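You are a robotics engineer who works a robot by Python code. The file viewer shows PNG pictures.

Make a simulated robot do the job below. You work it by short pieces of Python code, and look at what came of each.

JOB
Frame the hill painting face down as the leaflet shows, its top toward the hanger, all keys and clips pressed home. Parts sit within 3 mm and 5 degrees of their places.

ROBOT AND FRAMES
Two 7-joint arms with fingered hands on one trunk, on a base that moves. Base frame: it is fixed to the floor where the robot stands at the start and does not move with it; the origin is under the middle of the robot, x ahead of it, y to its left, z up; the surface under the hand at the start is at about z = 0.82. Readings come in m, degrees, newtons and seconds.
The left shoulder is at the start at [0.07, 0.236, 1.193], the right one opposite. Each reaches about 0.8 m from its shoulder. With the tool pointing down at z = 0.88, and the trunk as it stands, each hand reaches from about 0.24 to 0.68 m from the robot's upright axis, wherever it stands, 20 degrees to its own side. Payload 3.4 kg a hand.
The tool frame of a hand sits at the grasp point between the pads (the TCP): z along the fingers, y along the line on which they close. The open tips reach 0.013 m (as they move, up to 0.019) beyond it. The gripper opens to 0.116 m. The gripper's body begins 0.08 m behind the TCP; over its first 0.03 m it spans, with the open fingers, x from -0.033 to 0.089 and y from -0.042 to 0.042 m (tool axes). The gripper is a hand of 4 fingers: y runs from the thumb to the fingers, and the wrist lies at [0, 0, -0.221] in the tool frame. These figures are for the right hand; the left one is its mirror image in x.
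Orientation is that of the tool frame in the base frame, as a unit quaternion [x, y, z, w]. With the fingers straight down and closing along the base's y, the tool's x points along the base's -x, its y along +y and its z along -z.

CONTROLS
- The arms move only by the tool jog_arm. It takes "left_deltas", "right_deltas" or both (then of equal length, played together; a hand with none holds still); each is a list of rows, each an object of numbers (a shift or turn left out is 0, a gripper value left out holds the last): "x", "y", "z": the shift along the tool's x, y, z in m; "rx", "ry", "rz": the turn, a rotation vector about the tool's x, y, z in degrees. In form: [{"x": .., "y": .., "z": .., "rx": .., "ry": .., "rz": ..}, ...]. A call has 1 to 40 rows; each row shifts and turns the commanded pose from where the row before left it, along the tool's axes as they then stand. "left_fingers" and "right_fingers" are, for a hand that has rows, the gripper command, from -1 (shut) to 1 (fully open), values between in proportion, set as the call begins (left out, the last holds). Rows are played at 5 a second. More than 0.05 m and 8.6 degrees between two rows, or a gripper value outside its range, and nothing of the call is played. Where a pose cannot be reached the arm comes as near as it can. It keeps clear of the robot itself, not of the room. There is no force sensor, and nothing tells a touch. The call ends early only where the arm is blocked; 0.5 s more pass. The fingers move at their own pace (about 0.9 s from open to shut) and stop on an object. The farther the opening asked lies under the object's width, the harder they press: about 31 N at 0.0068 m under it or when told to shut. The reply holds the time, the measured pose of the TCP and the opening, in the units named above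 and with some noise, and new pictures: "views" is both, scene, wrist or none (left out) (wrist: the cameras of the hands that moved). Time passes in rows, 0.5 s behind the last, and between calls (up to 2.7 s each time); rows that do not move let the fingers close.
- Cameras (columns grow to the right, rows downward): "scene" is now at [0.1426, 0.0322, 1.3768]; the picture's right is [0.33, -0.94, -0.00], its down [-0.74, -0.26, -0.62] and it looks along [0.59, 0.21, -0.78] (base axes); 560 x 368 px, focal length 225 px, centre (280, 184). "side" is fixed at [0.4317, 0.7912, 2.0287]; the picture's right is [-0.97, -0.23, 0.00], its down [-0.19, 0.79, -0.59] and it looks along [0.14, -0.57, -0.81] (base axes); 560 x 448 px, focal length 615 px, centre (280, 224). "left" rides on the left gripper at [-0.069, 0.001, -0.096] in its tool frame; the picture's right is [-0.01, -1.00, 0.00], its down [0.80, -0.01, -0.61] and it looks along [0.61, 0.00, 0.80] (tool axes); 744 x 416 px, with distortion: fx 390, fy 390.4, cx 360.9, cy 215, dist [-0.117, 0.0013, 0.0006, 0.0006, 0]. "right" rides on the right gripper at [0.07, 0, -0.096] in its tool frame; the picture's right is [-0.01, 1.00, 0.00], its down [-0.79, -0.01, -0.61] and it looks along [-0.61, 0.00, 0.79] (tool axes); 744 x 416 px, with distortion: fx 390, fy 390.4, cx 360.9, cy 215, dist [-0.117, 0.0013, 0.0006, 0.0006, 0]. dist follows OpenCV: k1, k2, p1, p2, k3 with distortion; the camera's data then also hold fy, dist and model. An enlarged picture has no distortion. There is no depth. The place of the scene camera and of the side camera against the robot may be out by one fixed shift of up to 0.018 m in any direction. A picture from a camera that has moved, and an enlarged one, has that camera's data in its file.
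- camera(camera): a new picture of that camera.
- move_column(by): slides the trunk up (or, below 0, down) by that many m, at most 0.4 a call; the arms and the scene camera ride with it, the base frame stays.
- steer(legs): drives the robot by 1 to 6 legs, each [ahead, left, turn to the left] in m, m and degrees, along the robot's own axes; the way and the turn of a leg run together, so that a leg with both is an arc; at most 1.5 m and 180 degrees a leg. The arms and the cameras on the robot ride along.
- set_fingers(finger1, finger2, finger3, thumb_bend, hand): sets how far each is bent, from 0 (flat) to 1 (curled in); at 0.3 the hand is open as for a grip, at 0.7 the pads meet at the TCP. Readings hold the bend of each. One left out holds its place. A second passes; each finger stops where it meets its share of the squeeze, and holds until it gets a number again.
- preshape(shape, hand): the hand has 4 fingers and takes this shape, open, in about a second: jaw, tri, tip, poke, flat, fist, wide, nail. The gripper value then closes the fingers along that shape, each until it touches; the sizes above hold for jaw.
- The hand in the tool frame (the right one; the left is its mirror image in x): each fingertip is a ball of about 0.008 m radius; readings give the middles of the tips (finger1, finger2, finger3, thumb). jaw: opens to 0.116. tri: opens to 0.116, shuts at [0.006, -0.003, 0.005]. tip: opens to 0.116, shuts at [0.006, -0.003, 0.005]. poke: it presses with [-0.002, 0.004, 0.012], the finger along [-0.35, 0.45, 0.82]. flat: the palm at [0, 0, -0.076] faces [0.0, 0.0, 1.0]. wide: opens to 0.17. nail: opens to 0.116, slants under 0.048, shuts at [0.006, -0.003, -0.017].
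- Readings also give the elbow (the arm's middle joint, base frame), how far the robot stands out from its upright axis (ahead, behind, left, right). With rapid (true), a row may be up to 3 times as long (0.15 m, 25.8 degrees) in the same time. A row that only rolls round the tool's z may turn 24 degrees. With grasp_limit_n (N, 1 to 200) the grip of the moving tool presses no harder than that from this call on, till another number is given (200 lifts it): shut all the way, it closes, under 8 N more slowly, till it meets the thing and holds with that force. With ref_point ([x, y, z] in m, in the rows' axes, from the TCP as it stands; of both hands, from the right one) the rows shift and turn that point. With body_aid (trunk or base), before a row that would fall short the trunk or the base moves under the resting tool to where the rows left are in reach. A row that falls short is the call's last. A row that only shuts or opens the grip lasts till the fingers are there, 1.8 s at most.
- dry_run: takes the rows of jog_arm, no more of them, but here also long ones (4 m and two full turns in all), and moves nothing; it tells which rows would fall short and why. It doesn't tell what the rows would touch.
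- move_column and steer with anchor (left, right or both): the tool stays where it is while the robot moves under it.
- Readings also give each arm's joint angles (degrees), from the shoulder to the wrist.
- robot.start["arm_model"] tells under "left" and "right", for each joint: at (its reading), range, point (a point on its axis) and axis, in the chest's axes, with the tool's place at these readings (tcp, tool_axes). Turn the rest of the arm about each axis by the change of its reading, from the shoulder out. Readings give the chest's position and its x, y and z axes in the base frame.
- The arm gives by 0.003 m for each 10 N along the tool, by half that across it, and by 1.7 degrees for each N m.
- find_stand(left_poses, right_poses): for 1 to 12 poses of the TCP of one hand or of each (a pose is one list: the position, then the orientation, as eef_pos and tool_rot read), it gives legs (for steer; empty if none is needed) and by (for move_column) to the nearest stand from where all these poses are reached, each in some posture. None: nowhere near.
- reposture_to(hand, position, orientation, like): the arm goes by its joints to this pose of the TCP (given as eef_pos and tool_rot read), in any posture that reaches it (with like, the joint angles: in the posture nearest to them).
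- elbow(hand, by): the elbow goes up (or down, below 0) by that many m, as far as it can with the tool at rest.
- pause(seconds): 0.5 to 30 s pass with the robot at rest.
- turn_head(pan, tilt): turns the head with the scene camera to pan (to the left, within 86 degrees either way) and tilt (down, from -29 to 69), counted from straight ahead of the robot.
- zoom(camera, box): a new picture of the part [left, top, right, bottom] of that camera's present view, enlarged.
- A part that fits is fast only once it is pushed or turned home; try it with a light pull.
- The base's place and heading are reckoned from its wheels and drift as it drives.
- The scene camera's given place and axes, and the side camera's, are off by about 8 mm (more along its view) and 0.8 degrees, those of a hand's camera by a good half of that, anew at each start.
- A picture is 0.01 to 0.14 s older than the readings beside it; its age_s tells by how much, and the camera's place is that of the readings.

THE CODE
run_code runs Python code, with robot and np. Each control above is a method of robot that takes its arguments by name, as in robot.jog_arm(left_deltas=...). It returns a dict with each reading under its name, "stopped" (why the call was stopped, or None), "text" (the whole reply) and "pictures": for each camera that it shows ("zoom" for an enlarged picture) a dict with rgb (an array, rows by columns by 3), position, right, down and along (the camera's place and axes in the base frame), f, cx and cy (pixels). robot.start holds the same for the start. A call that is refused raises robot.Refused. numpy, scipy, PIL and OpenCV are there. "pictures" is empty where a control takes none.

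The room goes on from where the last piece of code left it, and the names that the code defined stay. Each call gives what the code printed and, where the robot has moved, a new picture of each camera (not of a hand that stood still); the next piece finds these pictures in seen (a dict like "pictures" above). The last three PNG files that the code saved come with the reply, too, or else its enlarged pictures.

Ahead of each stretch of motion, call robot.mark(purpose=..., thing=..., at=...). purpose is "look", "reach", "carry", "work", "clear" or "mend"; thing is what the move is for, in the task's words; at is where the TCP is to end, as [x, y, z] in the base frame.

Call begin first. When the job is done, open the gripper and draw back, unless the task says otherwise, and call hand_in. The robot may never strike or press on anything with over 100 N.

Request:
begin()

```text
The code runs in /workdir/runs/start0.
time_s: 0.0
left_eef_pos: [0.4969, 0.305, 1.0864]
left_tool_rot: [0.0, 1.0, -0.001, -0.001]
left_finger_gap: 0.1156
left_shape: jaw
left_bend: [0.3, 0.3, 0.3, 0.3]
left_fingertips: [[-0.0183, 0.066, 0.0046], [0.0198, 0.0658, 0.005], [0.0188, -0.0664, 0.005], [-0.0188, -0.0658, 0.0053]]
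left_joint angles: [82.1, 53.7, -58.8, 91.5, -94.5, 114.8, -54.5]
left_elbow: [0.2529, 0.4391, 1.184]
right_eef_pos: [0.4078, -0.0441, 1.175]
right_tool_rot: [0.001, 1.0, 0.0, -0.001]
right_finger_gap: 0.1157
right_shape: jaw
right_bend: [0.3, 0.3, 0.3, 0.3]
right_fingertips: [[0.0186, 0.0663, 0.0044], [-0.0187, 0.0667, 0.005], [-0.0199, -0.0659, 0.0048], [0.0198, -0.0665, 0.0058]]
right_joint angles: [102.6, 20.3, -67.7, 93.9, 104.8, -115.2, -10.9]
right_elbow: [0.3272, -0.3072, 1.261]
trunk travel left (down, up): [-0.7, 0.24]
robot x, y, heading: [-0.0046, 0.0006, 0.0]
stands out: [0.593, 0.263, 0.517, 0.374]
chest position: [0.0034, 0.002, 1.1931]
chest axes: [[1.0, 0.0, -0.003], [0.0, 1.0, -0.0009], [0.003, 0.0009, 1.0]]
head pan, tilt: [19.3, 51.2]
at 0 s; pictures: scene, right, left, side
```

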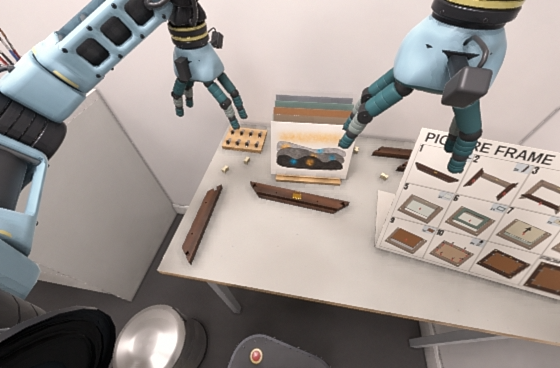

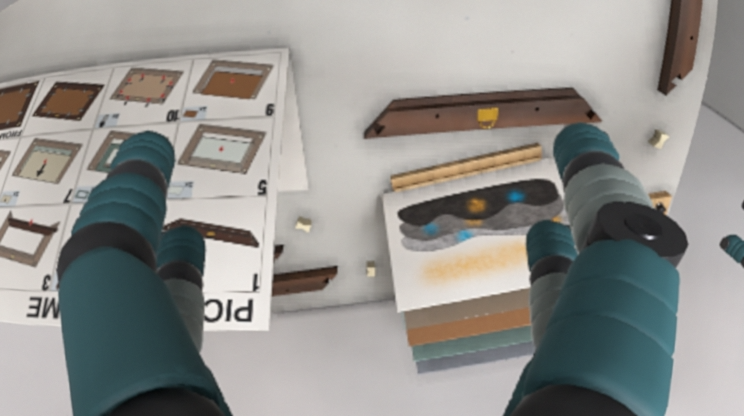

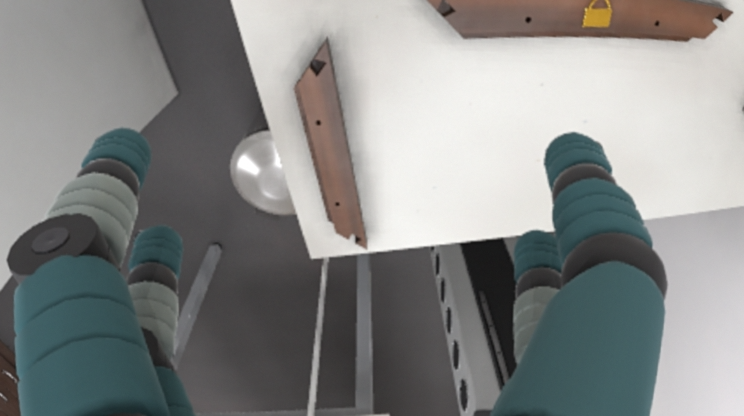

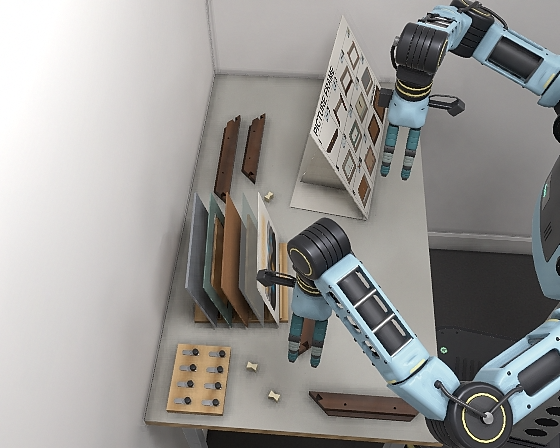

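```python
from PIL import Image
import cv2
def save(p,name,scale=1):
    im=Image.fromarray(p['rgb'] if isinstance(p,dict) else p)
    if scale!=1: im=im.resize((int(im.width*scale),int(im.height*scale)),Image.LANCZOS)
    im.save(name)
print(robot.start.keys())
print({k:(v if k!='rgb' else v.shape) for k,v in robot.start['pictures']['scene'].items()})
print(robot.start['arm_model'])
r=robot.zoom(camera='scene',box=[370,120,560,310]); save(r['pictures']['zoom'],'a.png'); print(r['text'])
print({k:(v if k!='rgb' else v.shape) for k,v in r['pictures']['zoom'].items()})
r=robot.zoom(camera='right',box=[0,40,300,340]); save(r['pictures']['zoom'],'b.png')
r=robot.zoom(camera='scene',box=[170,90,410,280]); save(r['pictures']['zoom'],'c.png')
```

```text
dict_keys(['stopped', 'text', 'time_s', 'left_eef_pos', 'left_tool_rot', 'left_finger_gap', 'left_shape', 'left_bend', 'left_fingertips', 'left_joint angles', 'left_elbow', 'right_eef_pos', 'right_tool_rot', 'right_finger_gap', 'right_shape', 'right_bend', 'right_fingertips', 'right_joint angles', 'right_elbow', 'trunk travel left (down, up)', 'robot x, y, heading', 'stands out', 'chest position', 'chest axes', 'head pan, tilt', 'pictures', 'arm_model'])
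{'position': array([0.1426, 0.0322, 1.3768]), 'right': array([ 3.306e-01, -9.438e-01, -1.000e-04]), 'down': array([-0.7371, -0.2581, -0.6245]), 'along': array([ 0.5894,  0.2065, -0.781 ]), 'f': 225.0, 'cx': 280.0, 'cy': 184.0, 'age_s': 0.127, 'rgb': (368, 560, 3)}
{'left': {'at': [82.12, 53.67, -58.79, 91.5, -94.5, 114.8, -54.45], 'range': [[-66.0, 170.0], [-23.0, 147.0], [-147.0, 147.0], [2.0, 144.0], [-164.0, 164.0], [-115.0, 115.0], [-172.0, 172.0]], 'point': [[0.0664, 0.1681, 0.0004], [0.0664, 0.235, 0.0005], [0.1146, 0.3011, -0.006], [0.2486, 0.4408, -0.009], [0.3375, 0.4122, 0.0301], [0.4895, 0.3033, 0.1173], [0.4898, 0.3033, 0.0623]], 'axis': [[0.0, -1.0, -0.0009], [0.1341, -0.0009, 0.991], [-0.5871, -0.8057, 0.0787], [0.299, -0.3062, -0.9038], [-0.7366, 0.5281, -0.4225], [0.5813, 0.8137, 0.0035], [-0.0048, -0.0009, 1.0]], 'slides': [False, False, False, False, False, False, False], 'tcp': [0.4906, 0.3034, -0.1041], 'tool_axes': [[-1.0, -0.0001, -0.0048], [-0.0001, 1.0, 0.0009], [0.0048, 0.0009, -1.0]]}, 'right': {'at': [102.55, 20.34, -67.66, 93.87, 104.81, -115.2, -10.85], 'range': [[-66.0, 170.0], [-23.0, 147.0], [-147.0, 147.0], [2.0, 144.0], [-164.0, 164.0], [-115.0, 115.0], [-172.0, 172.0]], 'point': [[0.0664, -0.1703, 0.0001], [0.0664, -0.2372, 0.0001], [0.1415, -0.2657, 0.017], [0.3232, -0.3074, 0.0691], [0.3661, -0.2294, 0.1174], [0.4007, -0.0461, 0.2056], [0.4009, -0.046, 0.1506]], 'axis': [[0.0, -1.0, -0.0009], [0.2202, 0.0009, -0.9755], [0.9146, -0.3478, 0.2062], [-0.3326, -0.3572, 0.8728], [0.1676, 0.8884, 0.4274], [0.9823, -0.1875, 0.0046], [0.0049, 0.0009, -1.0]], 'slides': [False, False, False, False, False, False, False], 'tcp': [0.4017, -0.0459, -0.0158], 'tool_axes': [[-1.0, -0.0008, -0.0049], [-0.0008, 1.0, 0.0009], [0.0049, 0.0009, -1.0]]}}
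1.94 times; it has an f, cx and cy of its own
{'position': array([0.1426, 0.0322, 1.3768]), 'right': array([ 3.306e-01, -9.438e-01, -1.000e-04]), 'down': array([-0.7371, -0.2581, -0.6245]), 'along': array([ 0.5894,  0.2065, -0.781 ]), 'f': 435.7, 'cx': 17.7, 'cy': 124.0, 'age_s': 0.127, 'rgb': (368, 560, 3)}
at 0 s; pictures: a.png, b.png, c.png
```

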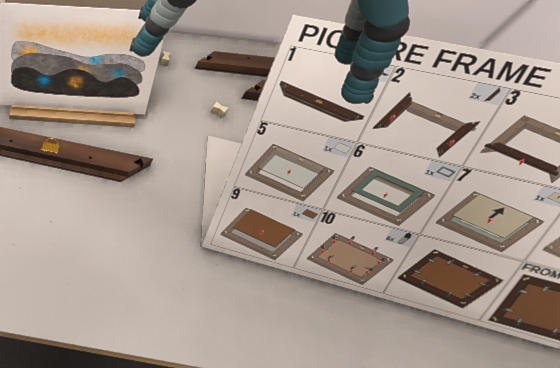

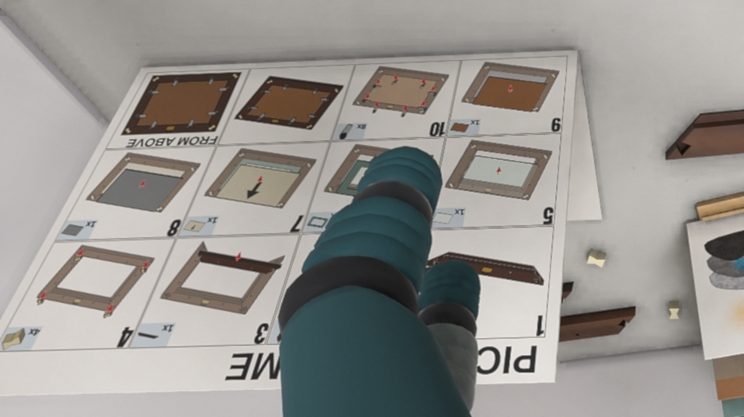

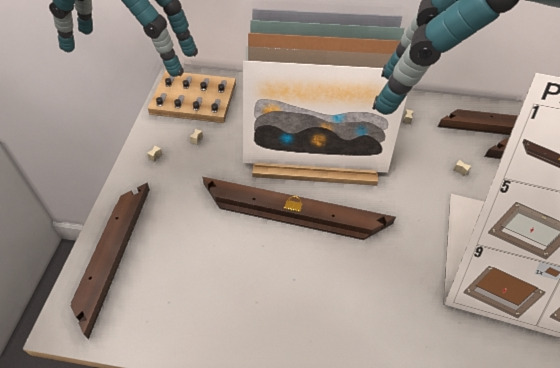

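```python
def Z(cam,box,name=None,rot=False,scale=1):
    r=robot.zoom(camera=cam,box=box); p=r['pictures']['zoom']
    if name:
        im=p['rgb'][::-1,::-1] if rot else p['rgb']
        save(np.ascontiguousarray(im),name,scale)
    return p
Z('scene',[400,140,480,200],'a.png',scale=1.6)
Z('scene',[450,150,540,215],'b.png',scale=1.6)
Z('scene',[385,185,475,250],'c.png',scale=1.6)
```

```text
at 0 s; pictures: a.png, b.png, c.png
```

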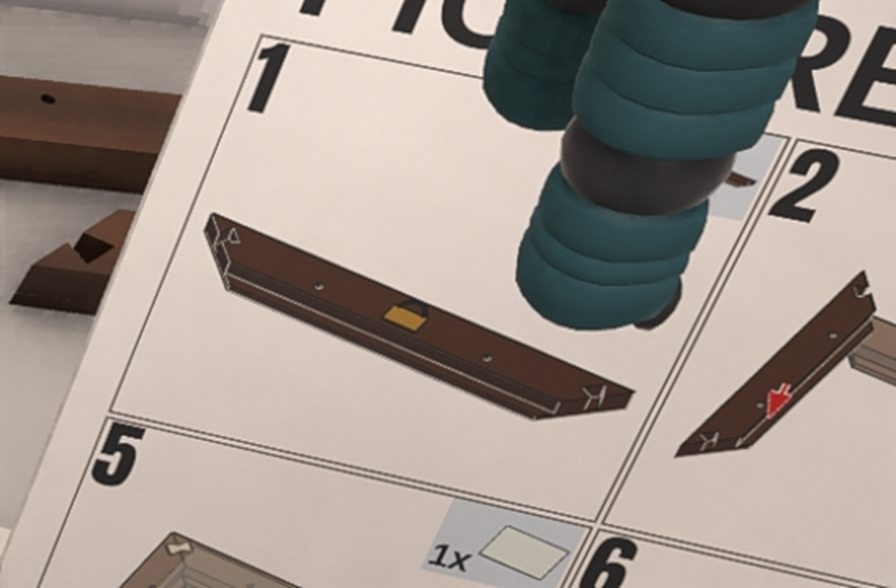

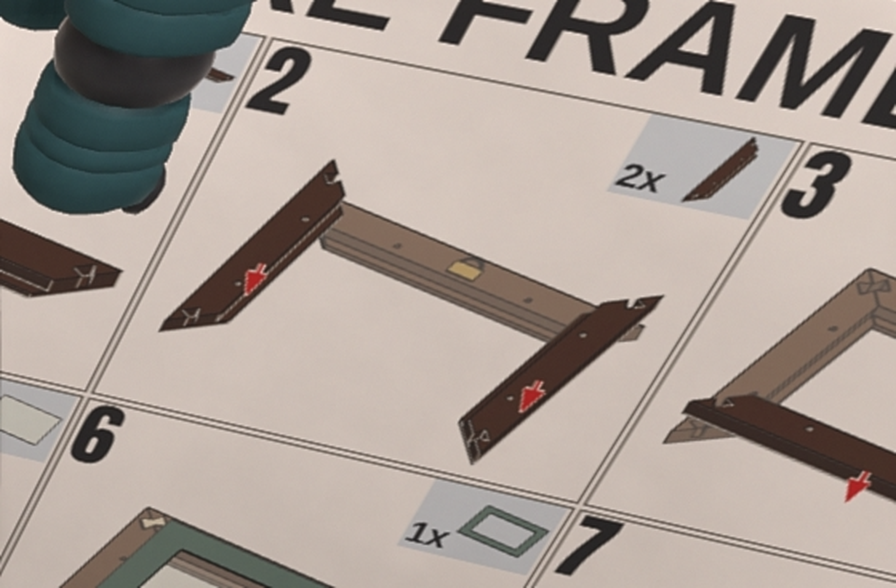

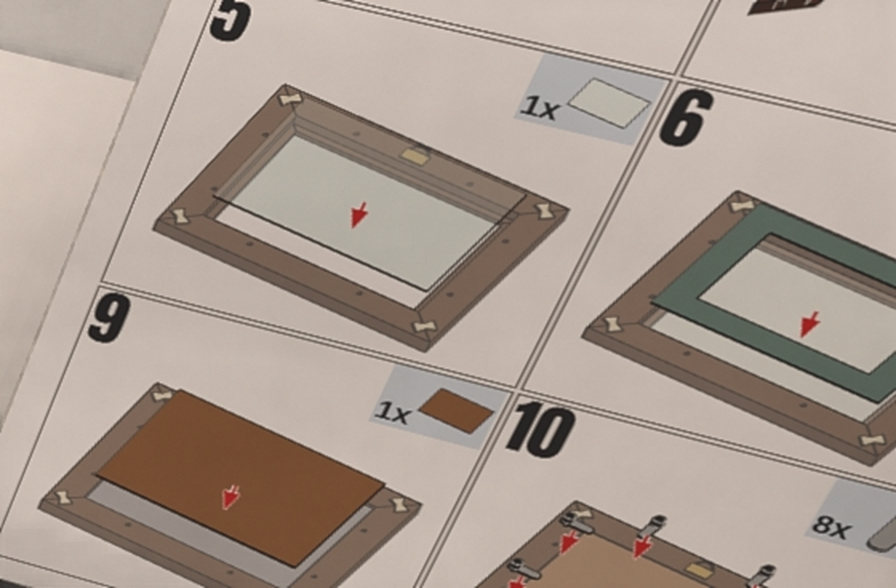

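```python
Z('right',[0,160,90,290],'a.png',rot=True,scale=1.6)
Z('right',[0,60,130,150],'b.png',rot=True,scale=1.6)
Z('right',[100,50,290,130],'c.png',rot=True,scale=1.6)
```

```text
at 0 s; pictures: a.png, b.png, c.png
```

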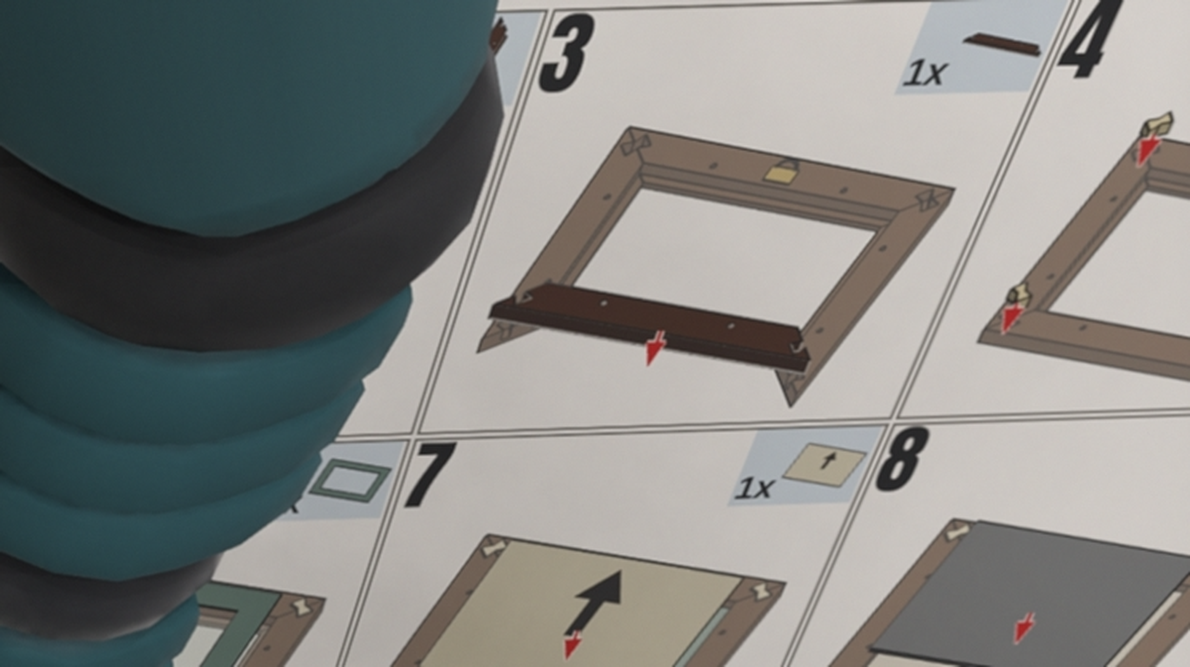

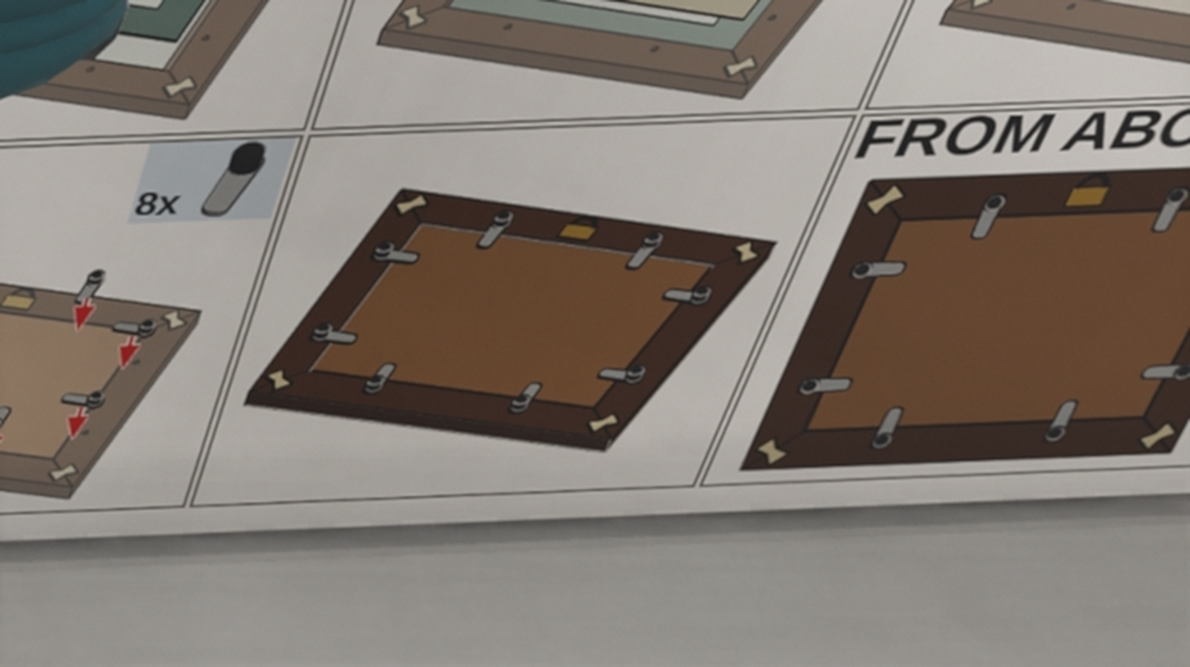

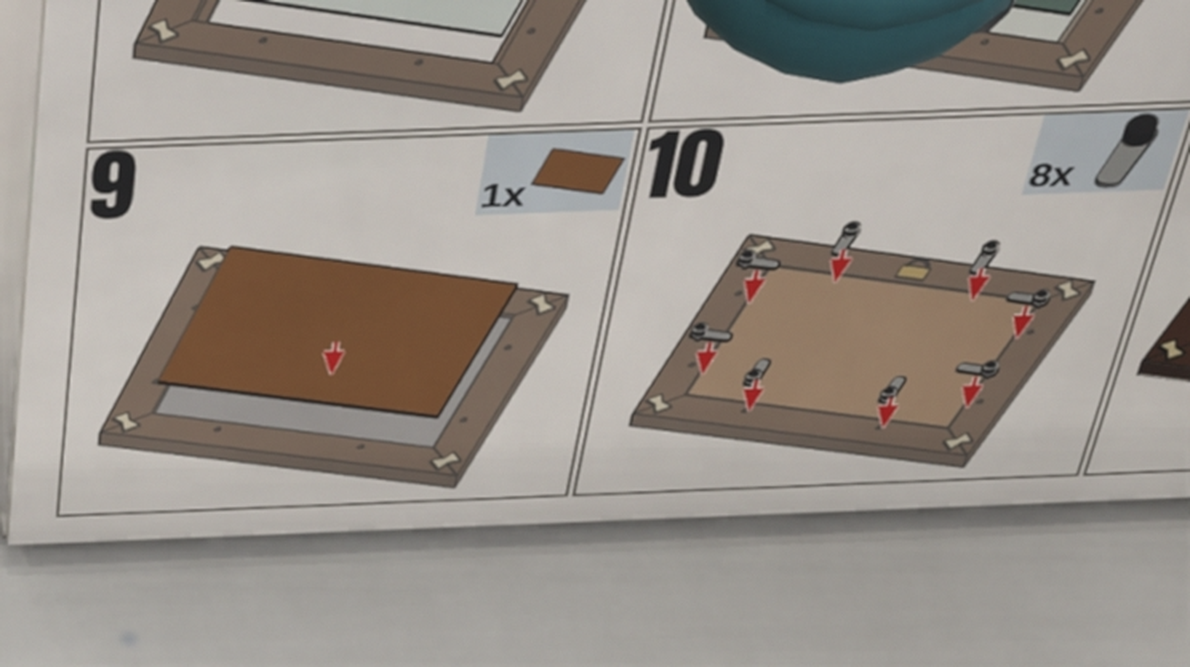

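```python
r=robot.zoom(camera='right',box=[0,190,40,270]); print(r['text']); p=r['pictures']['zoom']; print(p['f'],p['cx'],p['cy'],p['position'],p['along']); save(np.ascontiguousarray(p['rgb'][::-1,::-1]),'a.png',1.5)
Z('side',[170,180,300,340],'b.png',scale=2)
Z('side',[150,330,300,430],'c.png',scale=2)
```

```text
4.51 times; it has an f, cx and cy of its own
1757.7 2116.5 130.9 [ 0.3383 -0.044   1.2715] [ 0.6061 -0.007  -0.7955]
at 0 s; pictures: a.png, b.png, c.png
```

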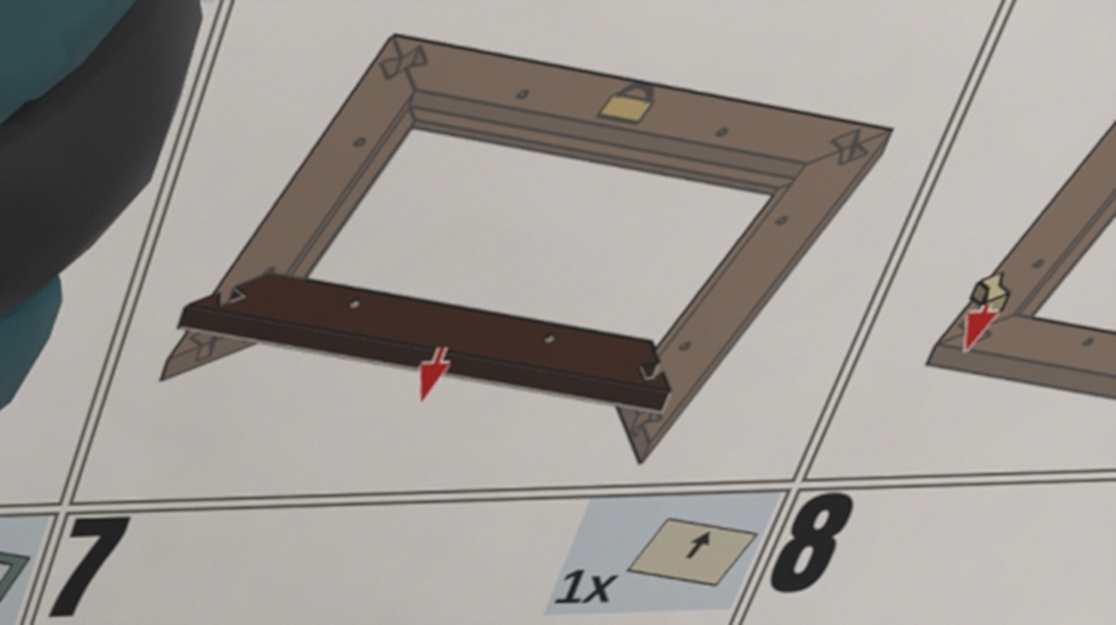

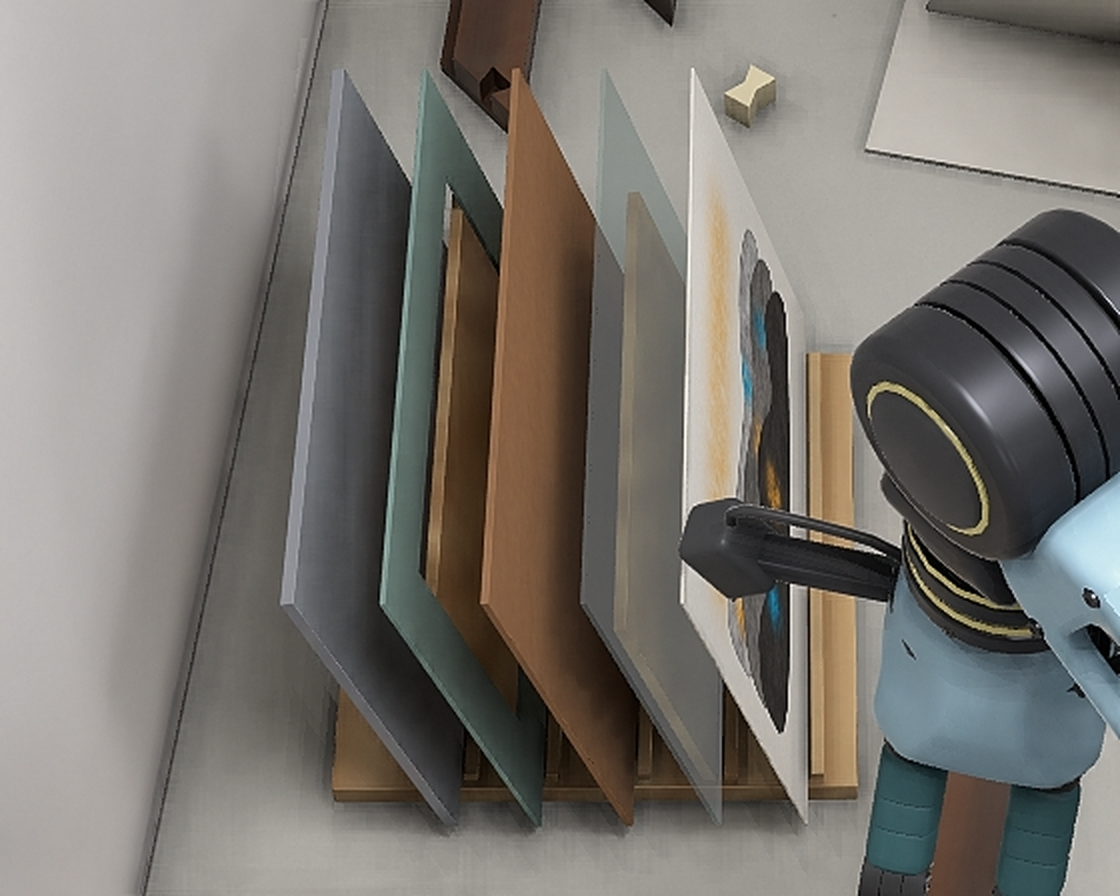

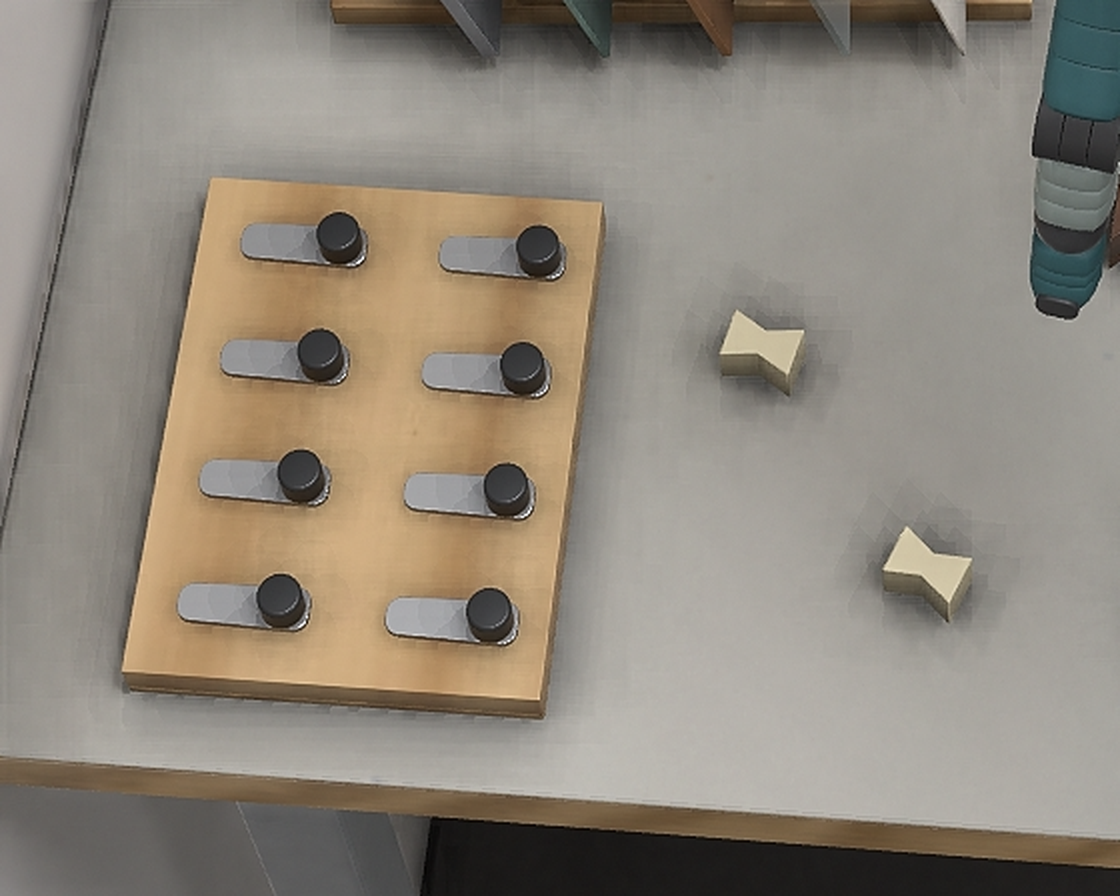

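```python
Z('side',[195,100,315,220],'a.png',scale=2)
Z('side',[295,360,435,440],'b.png',scale=2)
Z('scene',[240,160,360,230],'c.png',scale=2)
```

```text
at 0 s; pictures: a.png, b.png, c.png
```

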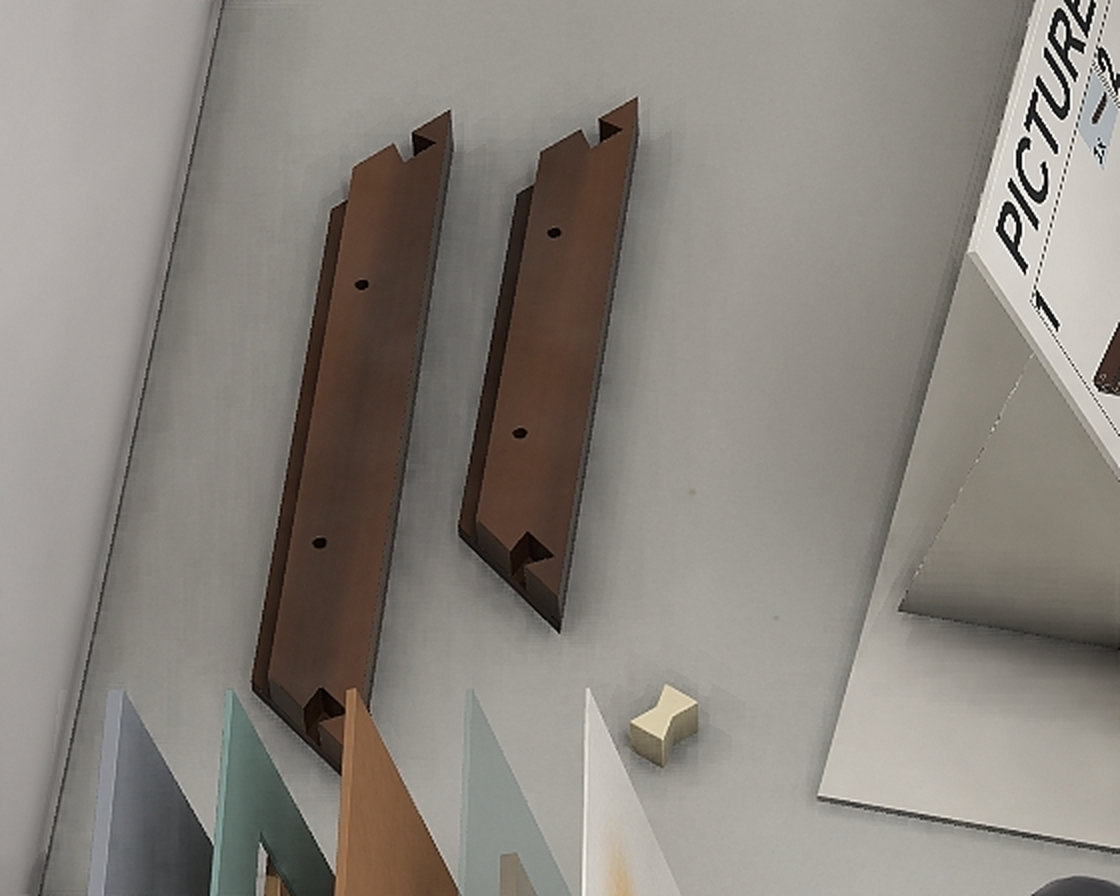

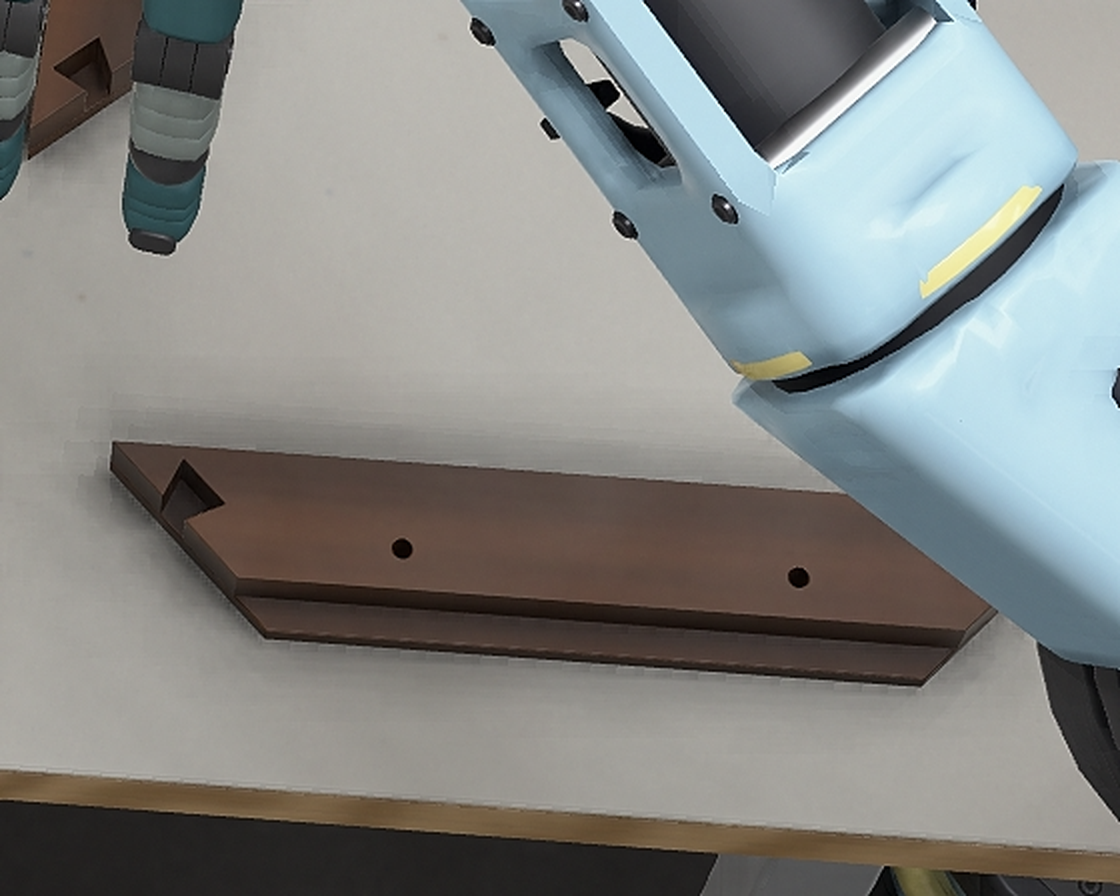

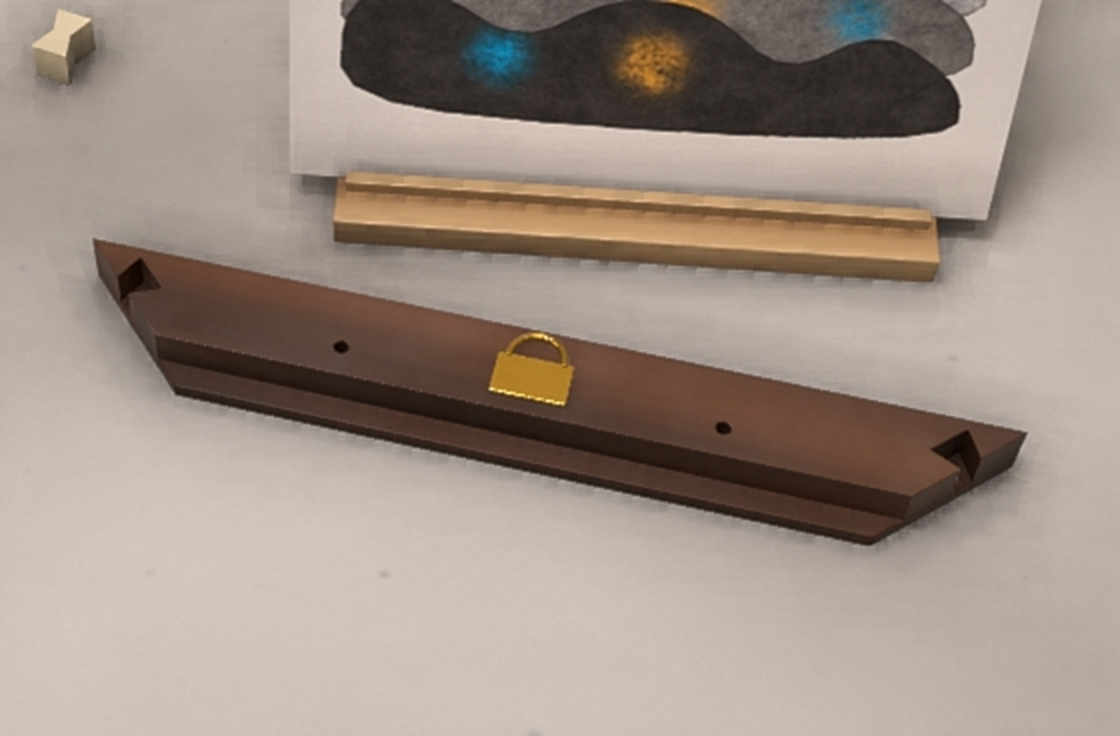

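```python
Z('right',[250,190,400,310],'a.png',scale=1.5)
Z('left',[250,20,420,270],'b.png',scale=1.5)
Z('right',[350,70,620,200],'c.png',scale=1.5)
```

```text
at 0 s; pictures: a.png, b.png, c.png
```

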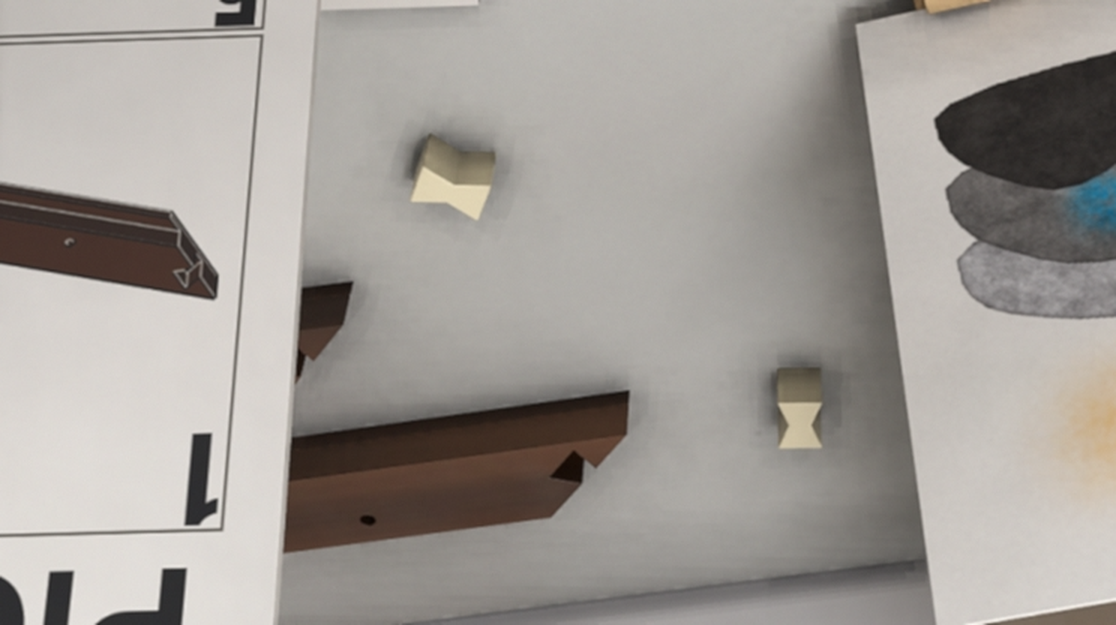

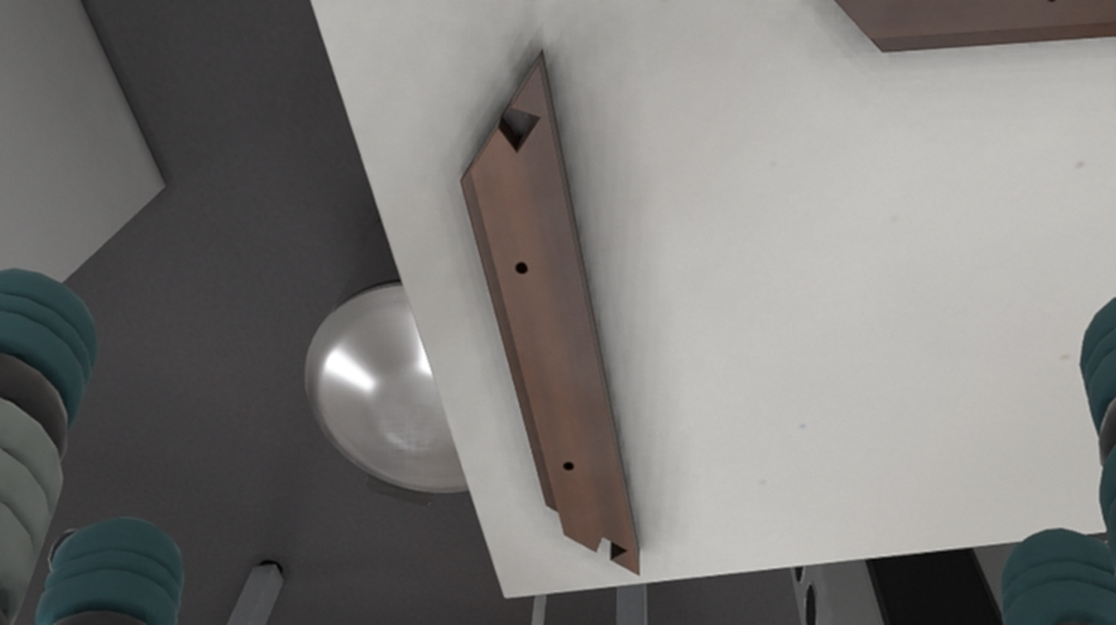

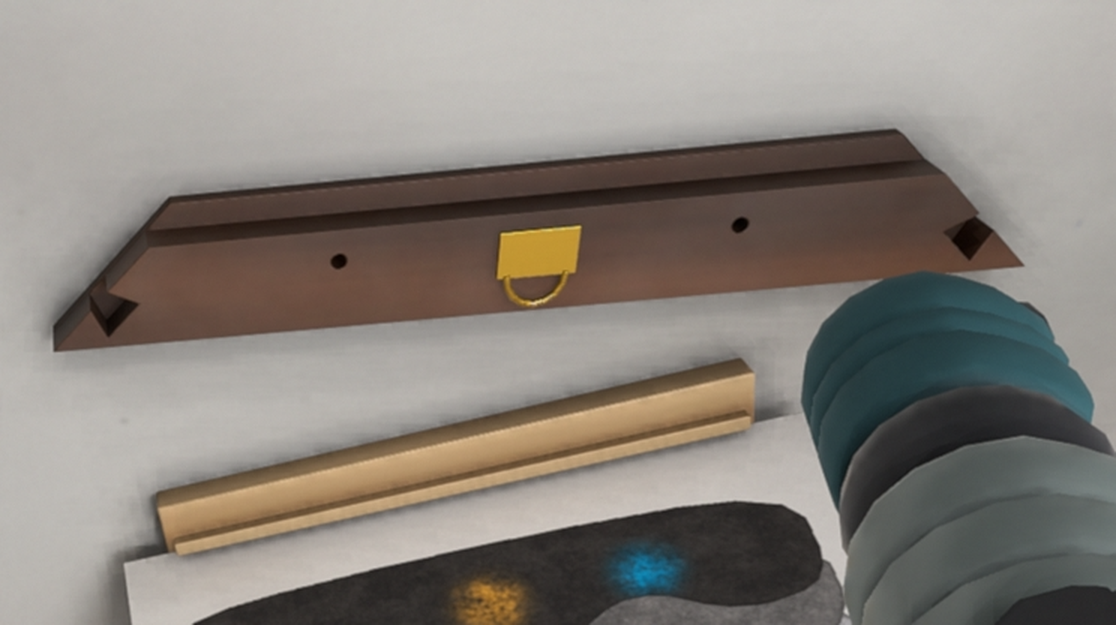

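```python
from scipy.spatial.transform import Rotation as Rot
np.set_printoptions(precision=4,suppress=True,linewidth=160)
def ray0(p,u,v):
    if 'dist' in p and p.get('dist') is not None:
        K=np.array([[p['f'],0,p['cx']],[0,p.get('fy',p['f']),p['cy']],[0,0,1.]])
        x,y=cv2.undistortPointsIter(np.array([[[u,v]]],float),K,np.array(p['dist'],float),None,None,(3,50,1e-9))[0,0]
    else:
        x=(u-p['cx'])/p['f']; y=(v-p['cy'])/p['f']
    d=x*np.array(p['right'])+y*np.array(p['down'])+np.array(p['along'])
    return np.array(p['position']),d/np.linalg.norm(d)
def onz0(p,u,v,z):
    o,d=ray0(p,u,v); return o+d*(z-o[2])/d[2]
P0=robot.start['pictures']
for k in P0: print(k,{a:b for a,b in P0[k].items() if a!='rgb'})
sc=P0['scene']; sd=P0['side']; L=P0['left']; R=P0['right']
for n,(u,v) in dict(tabFL=(158,271),tabFR=(559,340),tabBL=(238,117),topL=(250,181),topR=(349,203),lrailF=(221,184),lrailN=(191,265),key1=(225,168),key2=(247,159),key3=(356,150),key4=(384,176),leafL=(375,246),leafBL=(377,192),leafR=(559,300)).items():
    print(n,onz0(sc,u,v,0.83))
print()
for n,(u,v) in dict(tabBL=(146,421),tabBR=(215,75),tabFR=(420,80),tabFL=(440,441),key1=(274,395),key2=(252,366),key4=(269,195),leaf1=(290,207),leaf2=(368,220),r1a=(240,115),r1b=(227,203),r2a=(265,113),r2b=(255,184),clipA=(177,345),clipB=(231,347),clipC=(223,414),clipD=(166,410)).items():
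    print(n,onz0(sd,u,v,0.83))
```

```text
scene {'position': array([0.1426, 0.0322, 1.3768]), 'right': array([ 0.3306, -0.9438, -0.0001]), 'down': array([-0.7371, -0.2581, -0.6245]), 'along': array([ 0.5894,  0.2065, -0.781 ]), 'f': 225.0, 'cx': 280.0, 'cy': 184.0, 'age_s': 0.127}
right {'position': array([ 0.3383, -0.044 ,  1.2715]), 'right': array([ 0.0081,  1.    , -0.0026]), 'down': array([ 0.7954, -0.0049,  0.6061]), 'along': array([ 0.6061, -0.007 , -0.7955]), 'f': 390.0, 'cx': 360.9, 'cy': 215.0, 'fy': 390.4, 'dist': array([-0.117 ,  0.0013,  0.0006,  0.0006,  0.    ]), 'model': 'radial', 'age_s': 0.118}
left {'position': array([0.5668, 0.3067, 1.1817]), 'right': array([ 0.0097, -1.    ,  0.0026]), 'down': array([-0.7947, -0.0062,  0.6069]), 'along': array([-0.6069, -0.0079, -0.7948]), 'f': 390.0, 'cx': 360.9, 'cy': 215.0, 'fy': 390.4, 'dist': array([-0.117 ,  0.0013,  0.0006,  0.0006,  0.    ]), 'model': 'radial', 'age_s': 0.132}
side {'position': array([0.4317, 0.7912, 2.0287]), 'right': array([-0.972, -0.235,  0.   ]), 'down': array([-0.19  ,  0.7857, -0.5887]), 'along': array([ 0.1383, -0.5722, -0.8084]), 'f': 615.4, 'cx': 280.0, 'cy': 224.0, 'age_s': 0.102}
tabFL [0.2095 0.363  0.83  ]
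tabFR [ 0.3625 -0.4825  0.83  ]
tabBL [0.8292 0.4545 0.83  ]
topL [0.5355 0.2698 0.83  ]
topR [ 0.5548 -0.0365  0.83  ]
lrailF [0.4946 0.3501 0.83  ]
lrailN [0.2477 0.2969 0.83  ]
key1 [0.5591 0.3704 0.83  ]
key2 [0.6212 0.3193 0.83  ]
key3 [ 0.7896 -0.0262  0.83  ]
key4 [ 0.6963 -0.1267  0.83  ]
leafL [ 0.4443 -0.1187  0.83  ]
leafBL [ 0.623  -0.1105  0.83  ]
leafR [ 0.4496 -0.5115  0.83  ]

tabBL [0.7794 0.4671 0.83  ]
tabBR [ 0.9483 -0.5367  0.83  ]
tabFR [ 0.3631 -0.6557  0.83  ]
tabFL [0.2177 0.3709 0.83  ]
key1 [0.5488 0.3576 0.83  ]
key2 [0.6078 0.3085 0.83  ]
key4 [ 0.6845 -0.1378  0.83  ]
leaf1 [ 0.625  -0.1133  0.83  ]
leaf2 [ 0.4325 -0.119   0.83  ]
r1a [ 0.832  -0.3938  0.83  ]
r1b [ 0.7791 -0.0889  0.83  ]
r2a [ 0.7667 -0.4177  0.83  ]
r2b [ 0.7276 -0.164   0.83  ]
clipA [0.7736 0.3004 0.83  ]
clipB [0.6617 0.278  0.83  ]
clipC [0.6371 0.4185 0.83  ]
clipD [0.7488 0.4373 0.83  ]
at 0 s; pictures: none, as the robot has not moved
```

```python
import time
for i in range(4):
    t=time.time(); r=robot.camera(camera='left'); p=r['pictures']['left']; print(p['position'],p['right'],p['along'],time.time()-t)
print(r.keys()); print(r['text'])
def proj0(p,X):
    X=np.atleast_2d(X)-np.array(p['position'])
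    z=X@np.array(p['along']); x=X@np.array(p['right'])/z; y=X@np.array(p['down'])/z
    if p.get('dist') is not None:
        k1,k2,p1,p2,k3=p['dist']; r2=x*x+y*y; g=1+k1*r2+k2*r2*r2
        x,y=x*g+2*p1*x*y+p2*(r2+2*x*x), y*g+p1*(r2+2*y*y)+2*p2*x*y
    return np.stack([x*p['f']+p['cx'],y*p.get('fy',p['f'])+p['cy']],1)
Z('side',[380,150,560,448],'a.png',scale=2)
Z('scene',[150,250,420,368],'b.png',scale=2)
print([m for m in dir(robot) if not m.startswith('_')])
```

```text
[0.5668 0.3067 1.1817] [ 0.0097 -1.      0.0026] [-0.6069 -0.0079 -0.7948] 2.1062021255493164
[0.5668 0.3067 1.1817] [ 0.0097 -1.      0.0026] [-0.6069 -0.0079 -0.7948] 0.33592700958251953
[0.5668 0.3067 1.1817] [ 0.0097 -1.      0.0026] [-0.6069 -0.0079 -0.7948] 0.32535433769226074
[0.5668 0.3067 1.1817] [ 0.0097 -1.      0.0026] [-0.6069 -0.0079 -0.7948] 0.3302009105682373
dict_keys(['stopped', 'text', 'taken', 'pictures'])
taken
['Refused', 'start']
at 0 s; pictures: a.png, b.png
```

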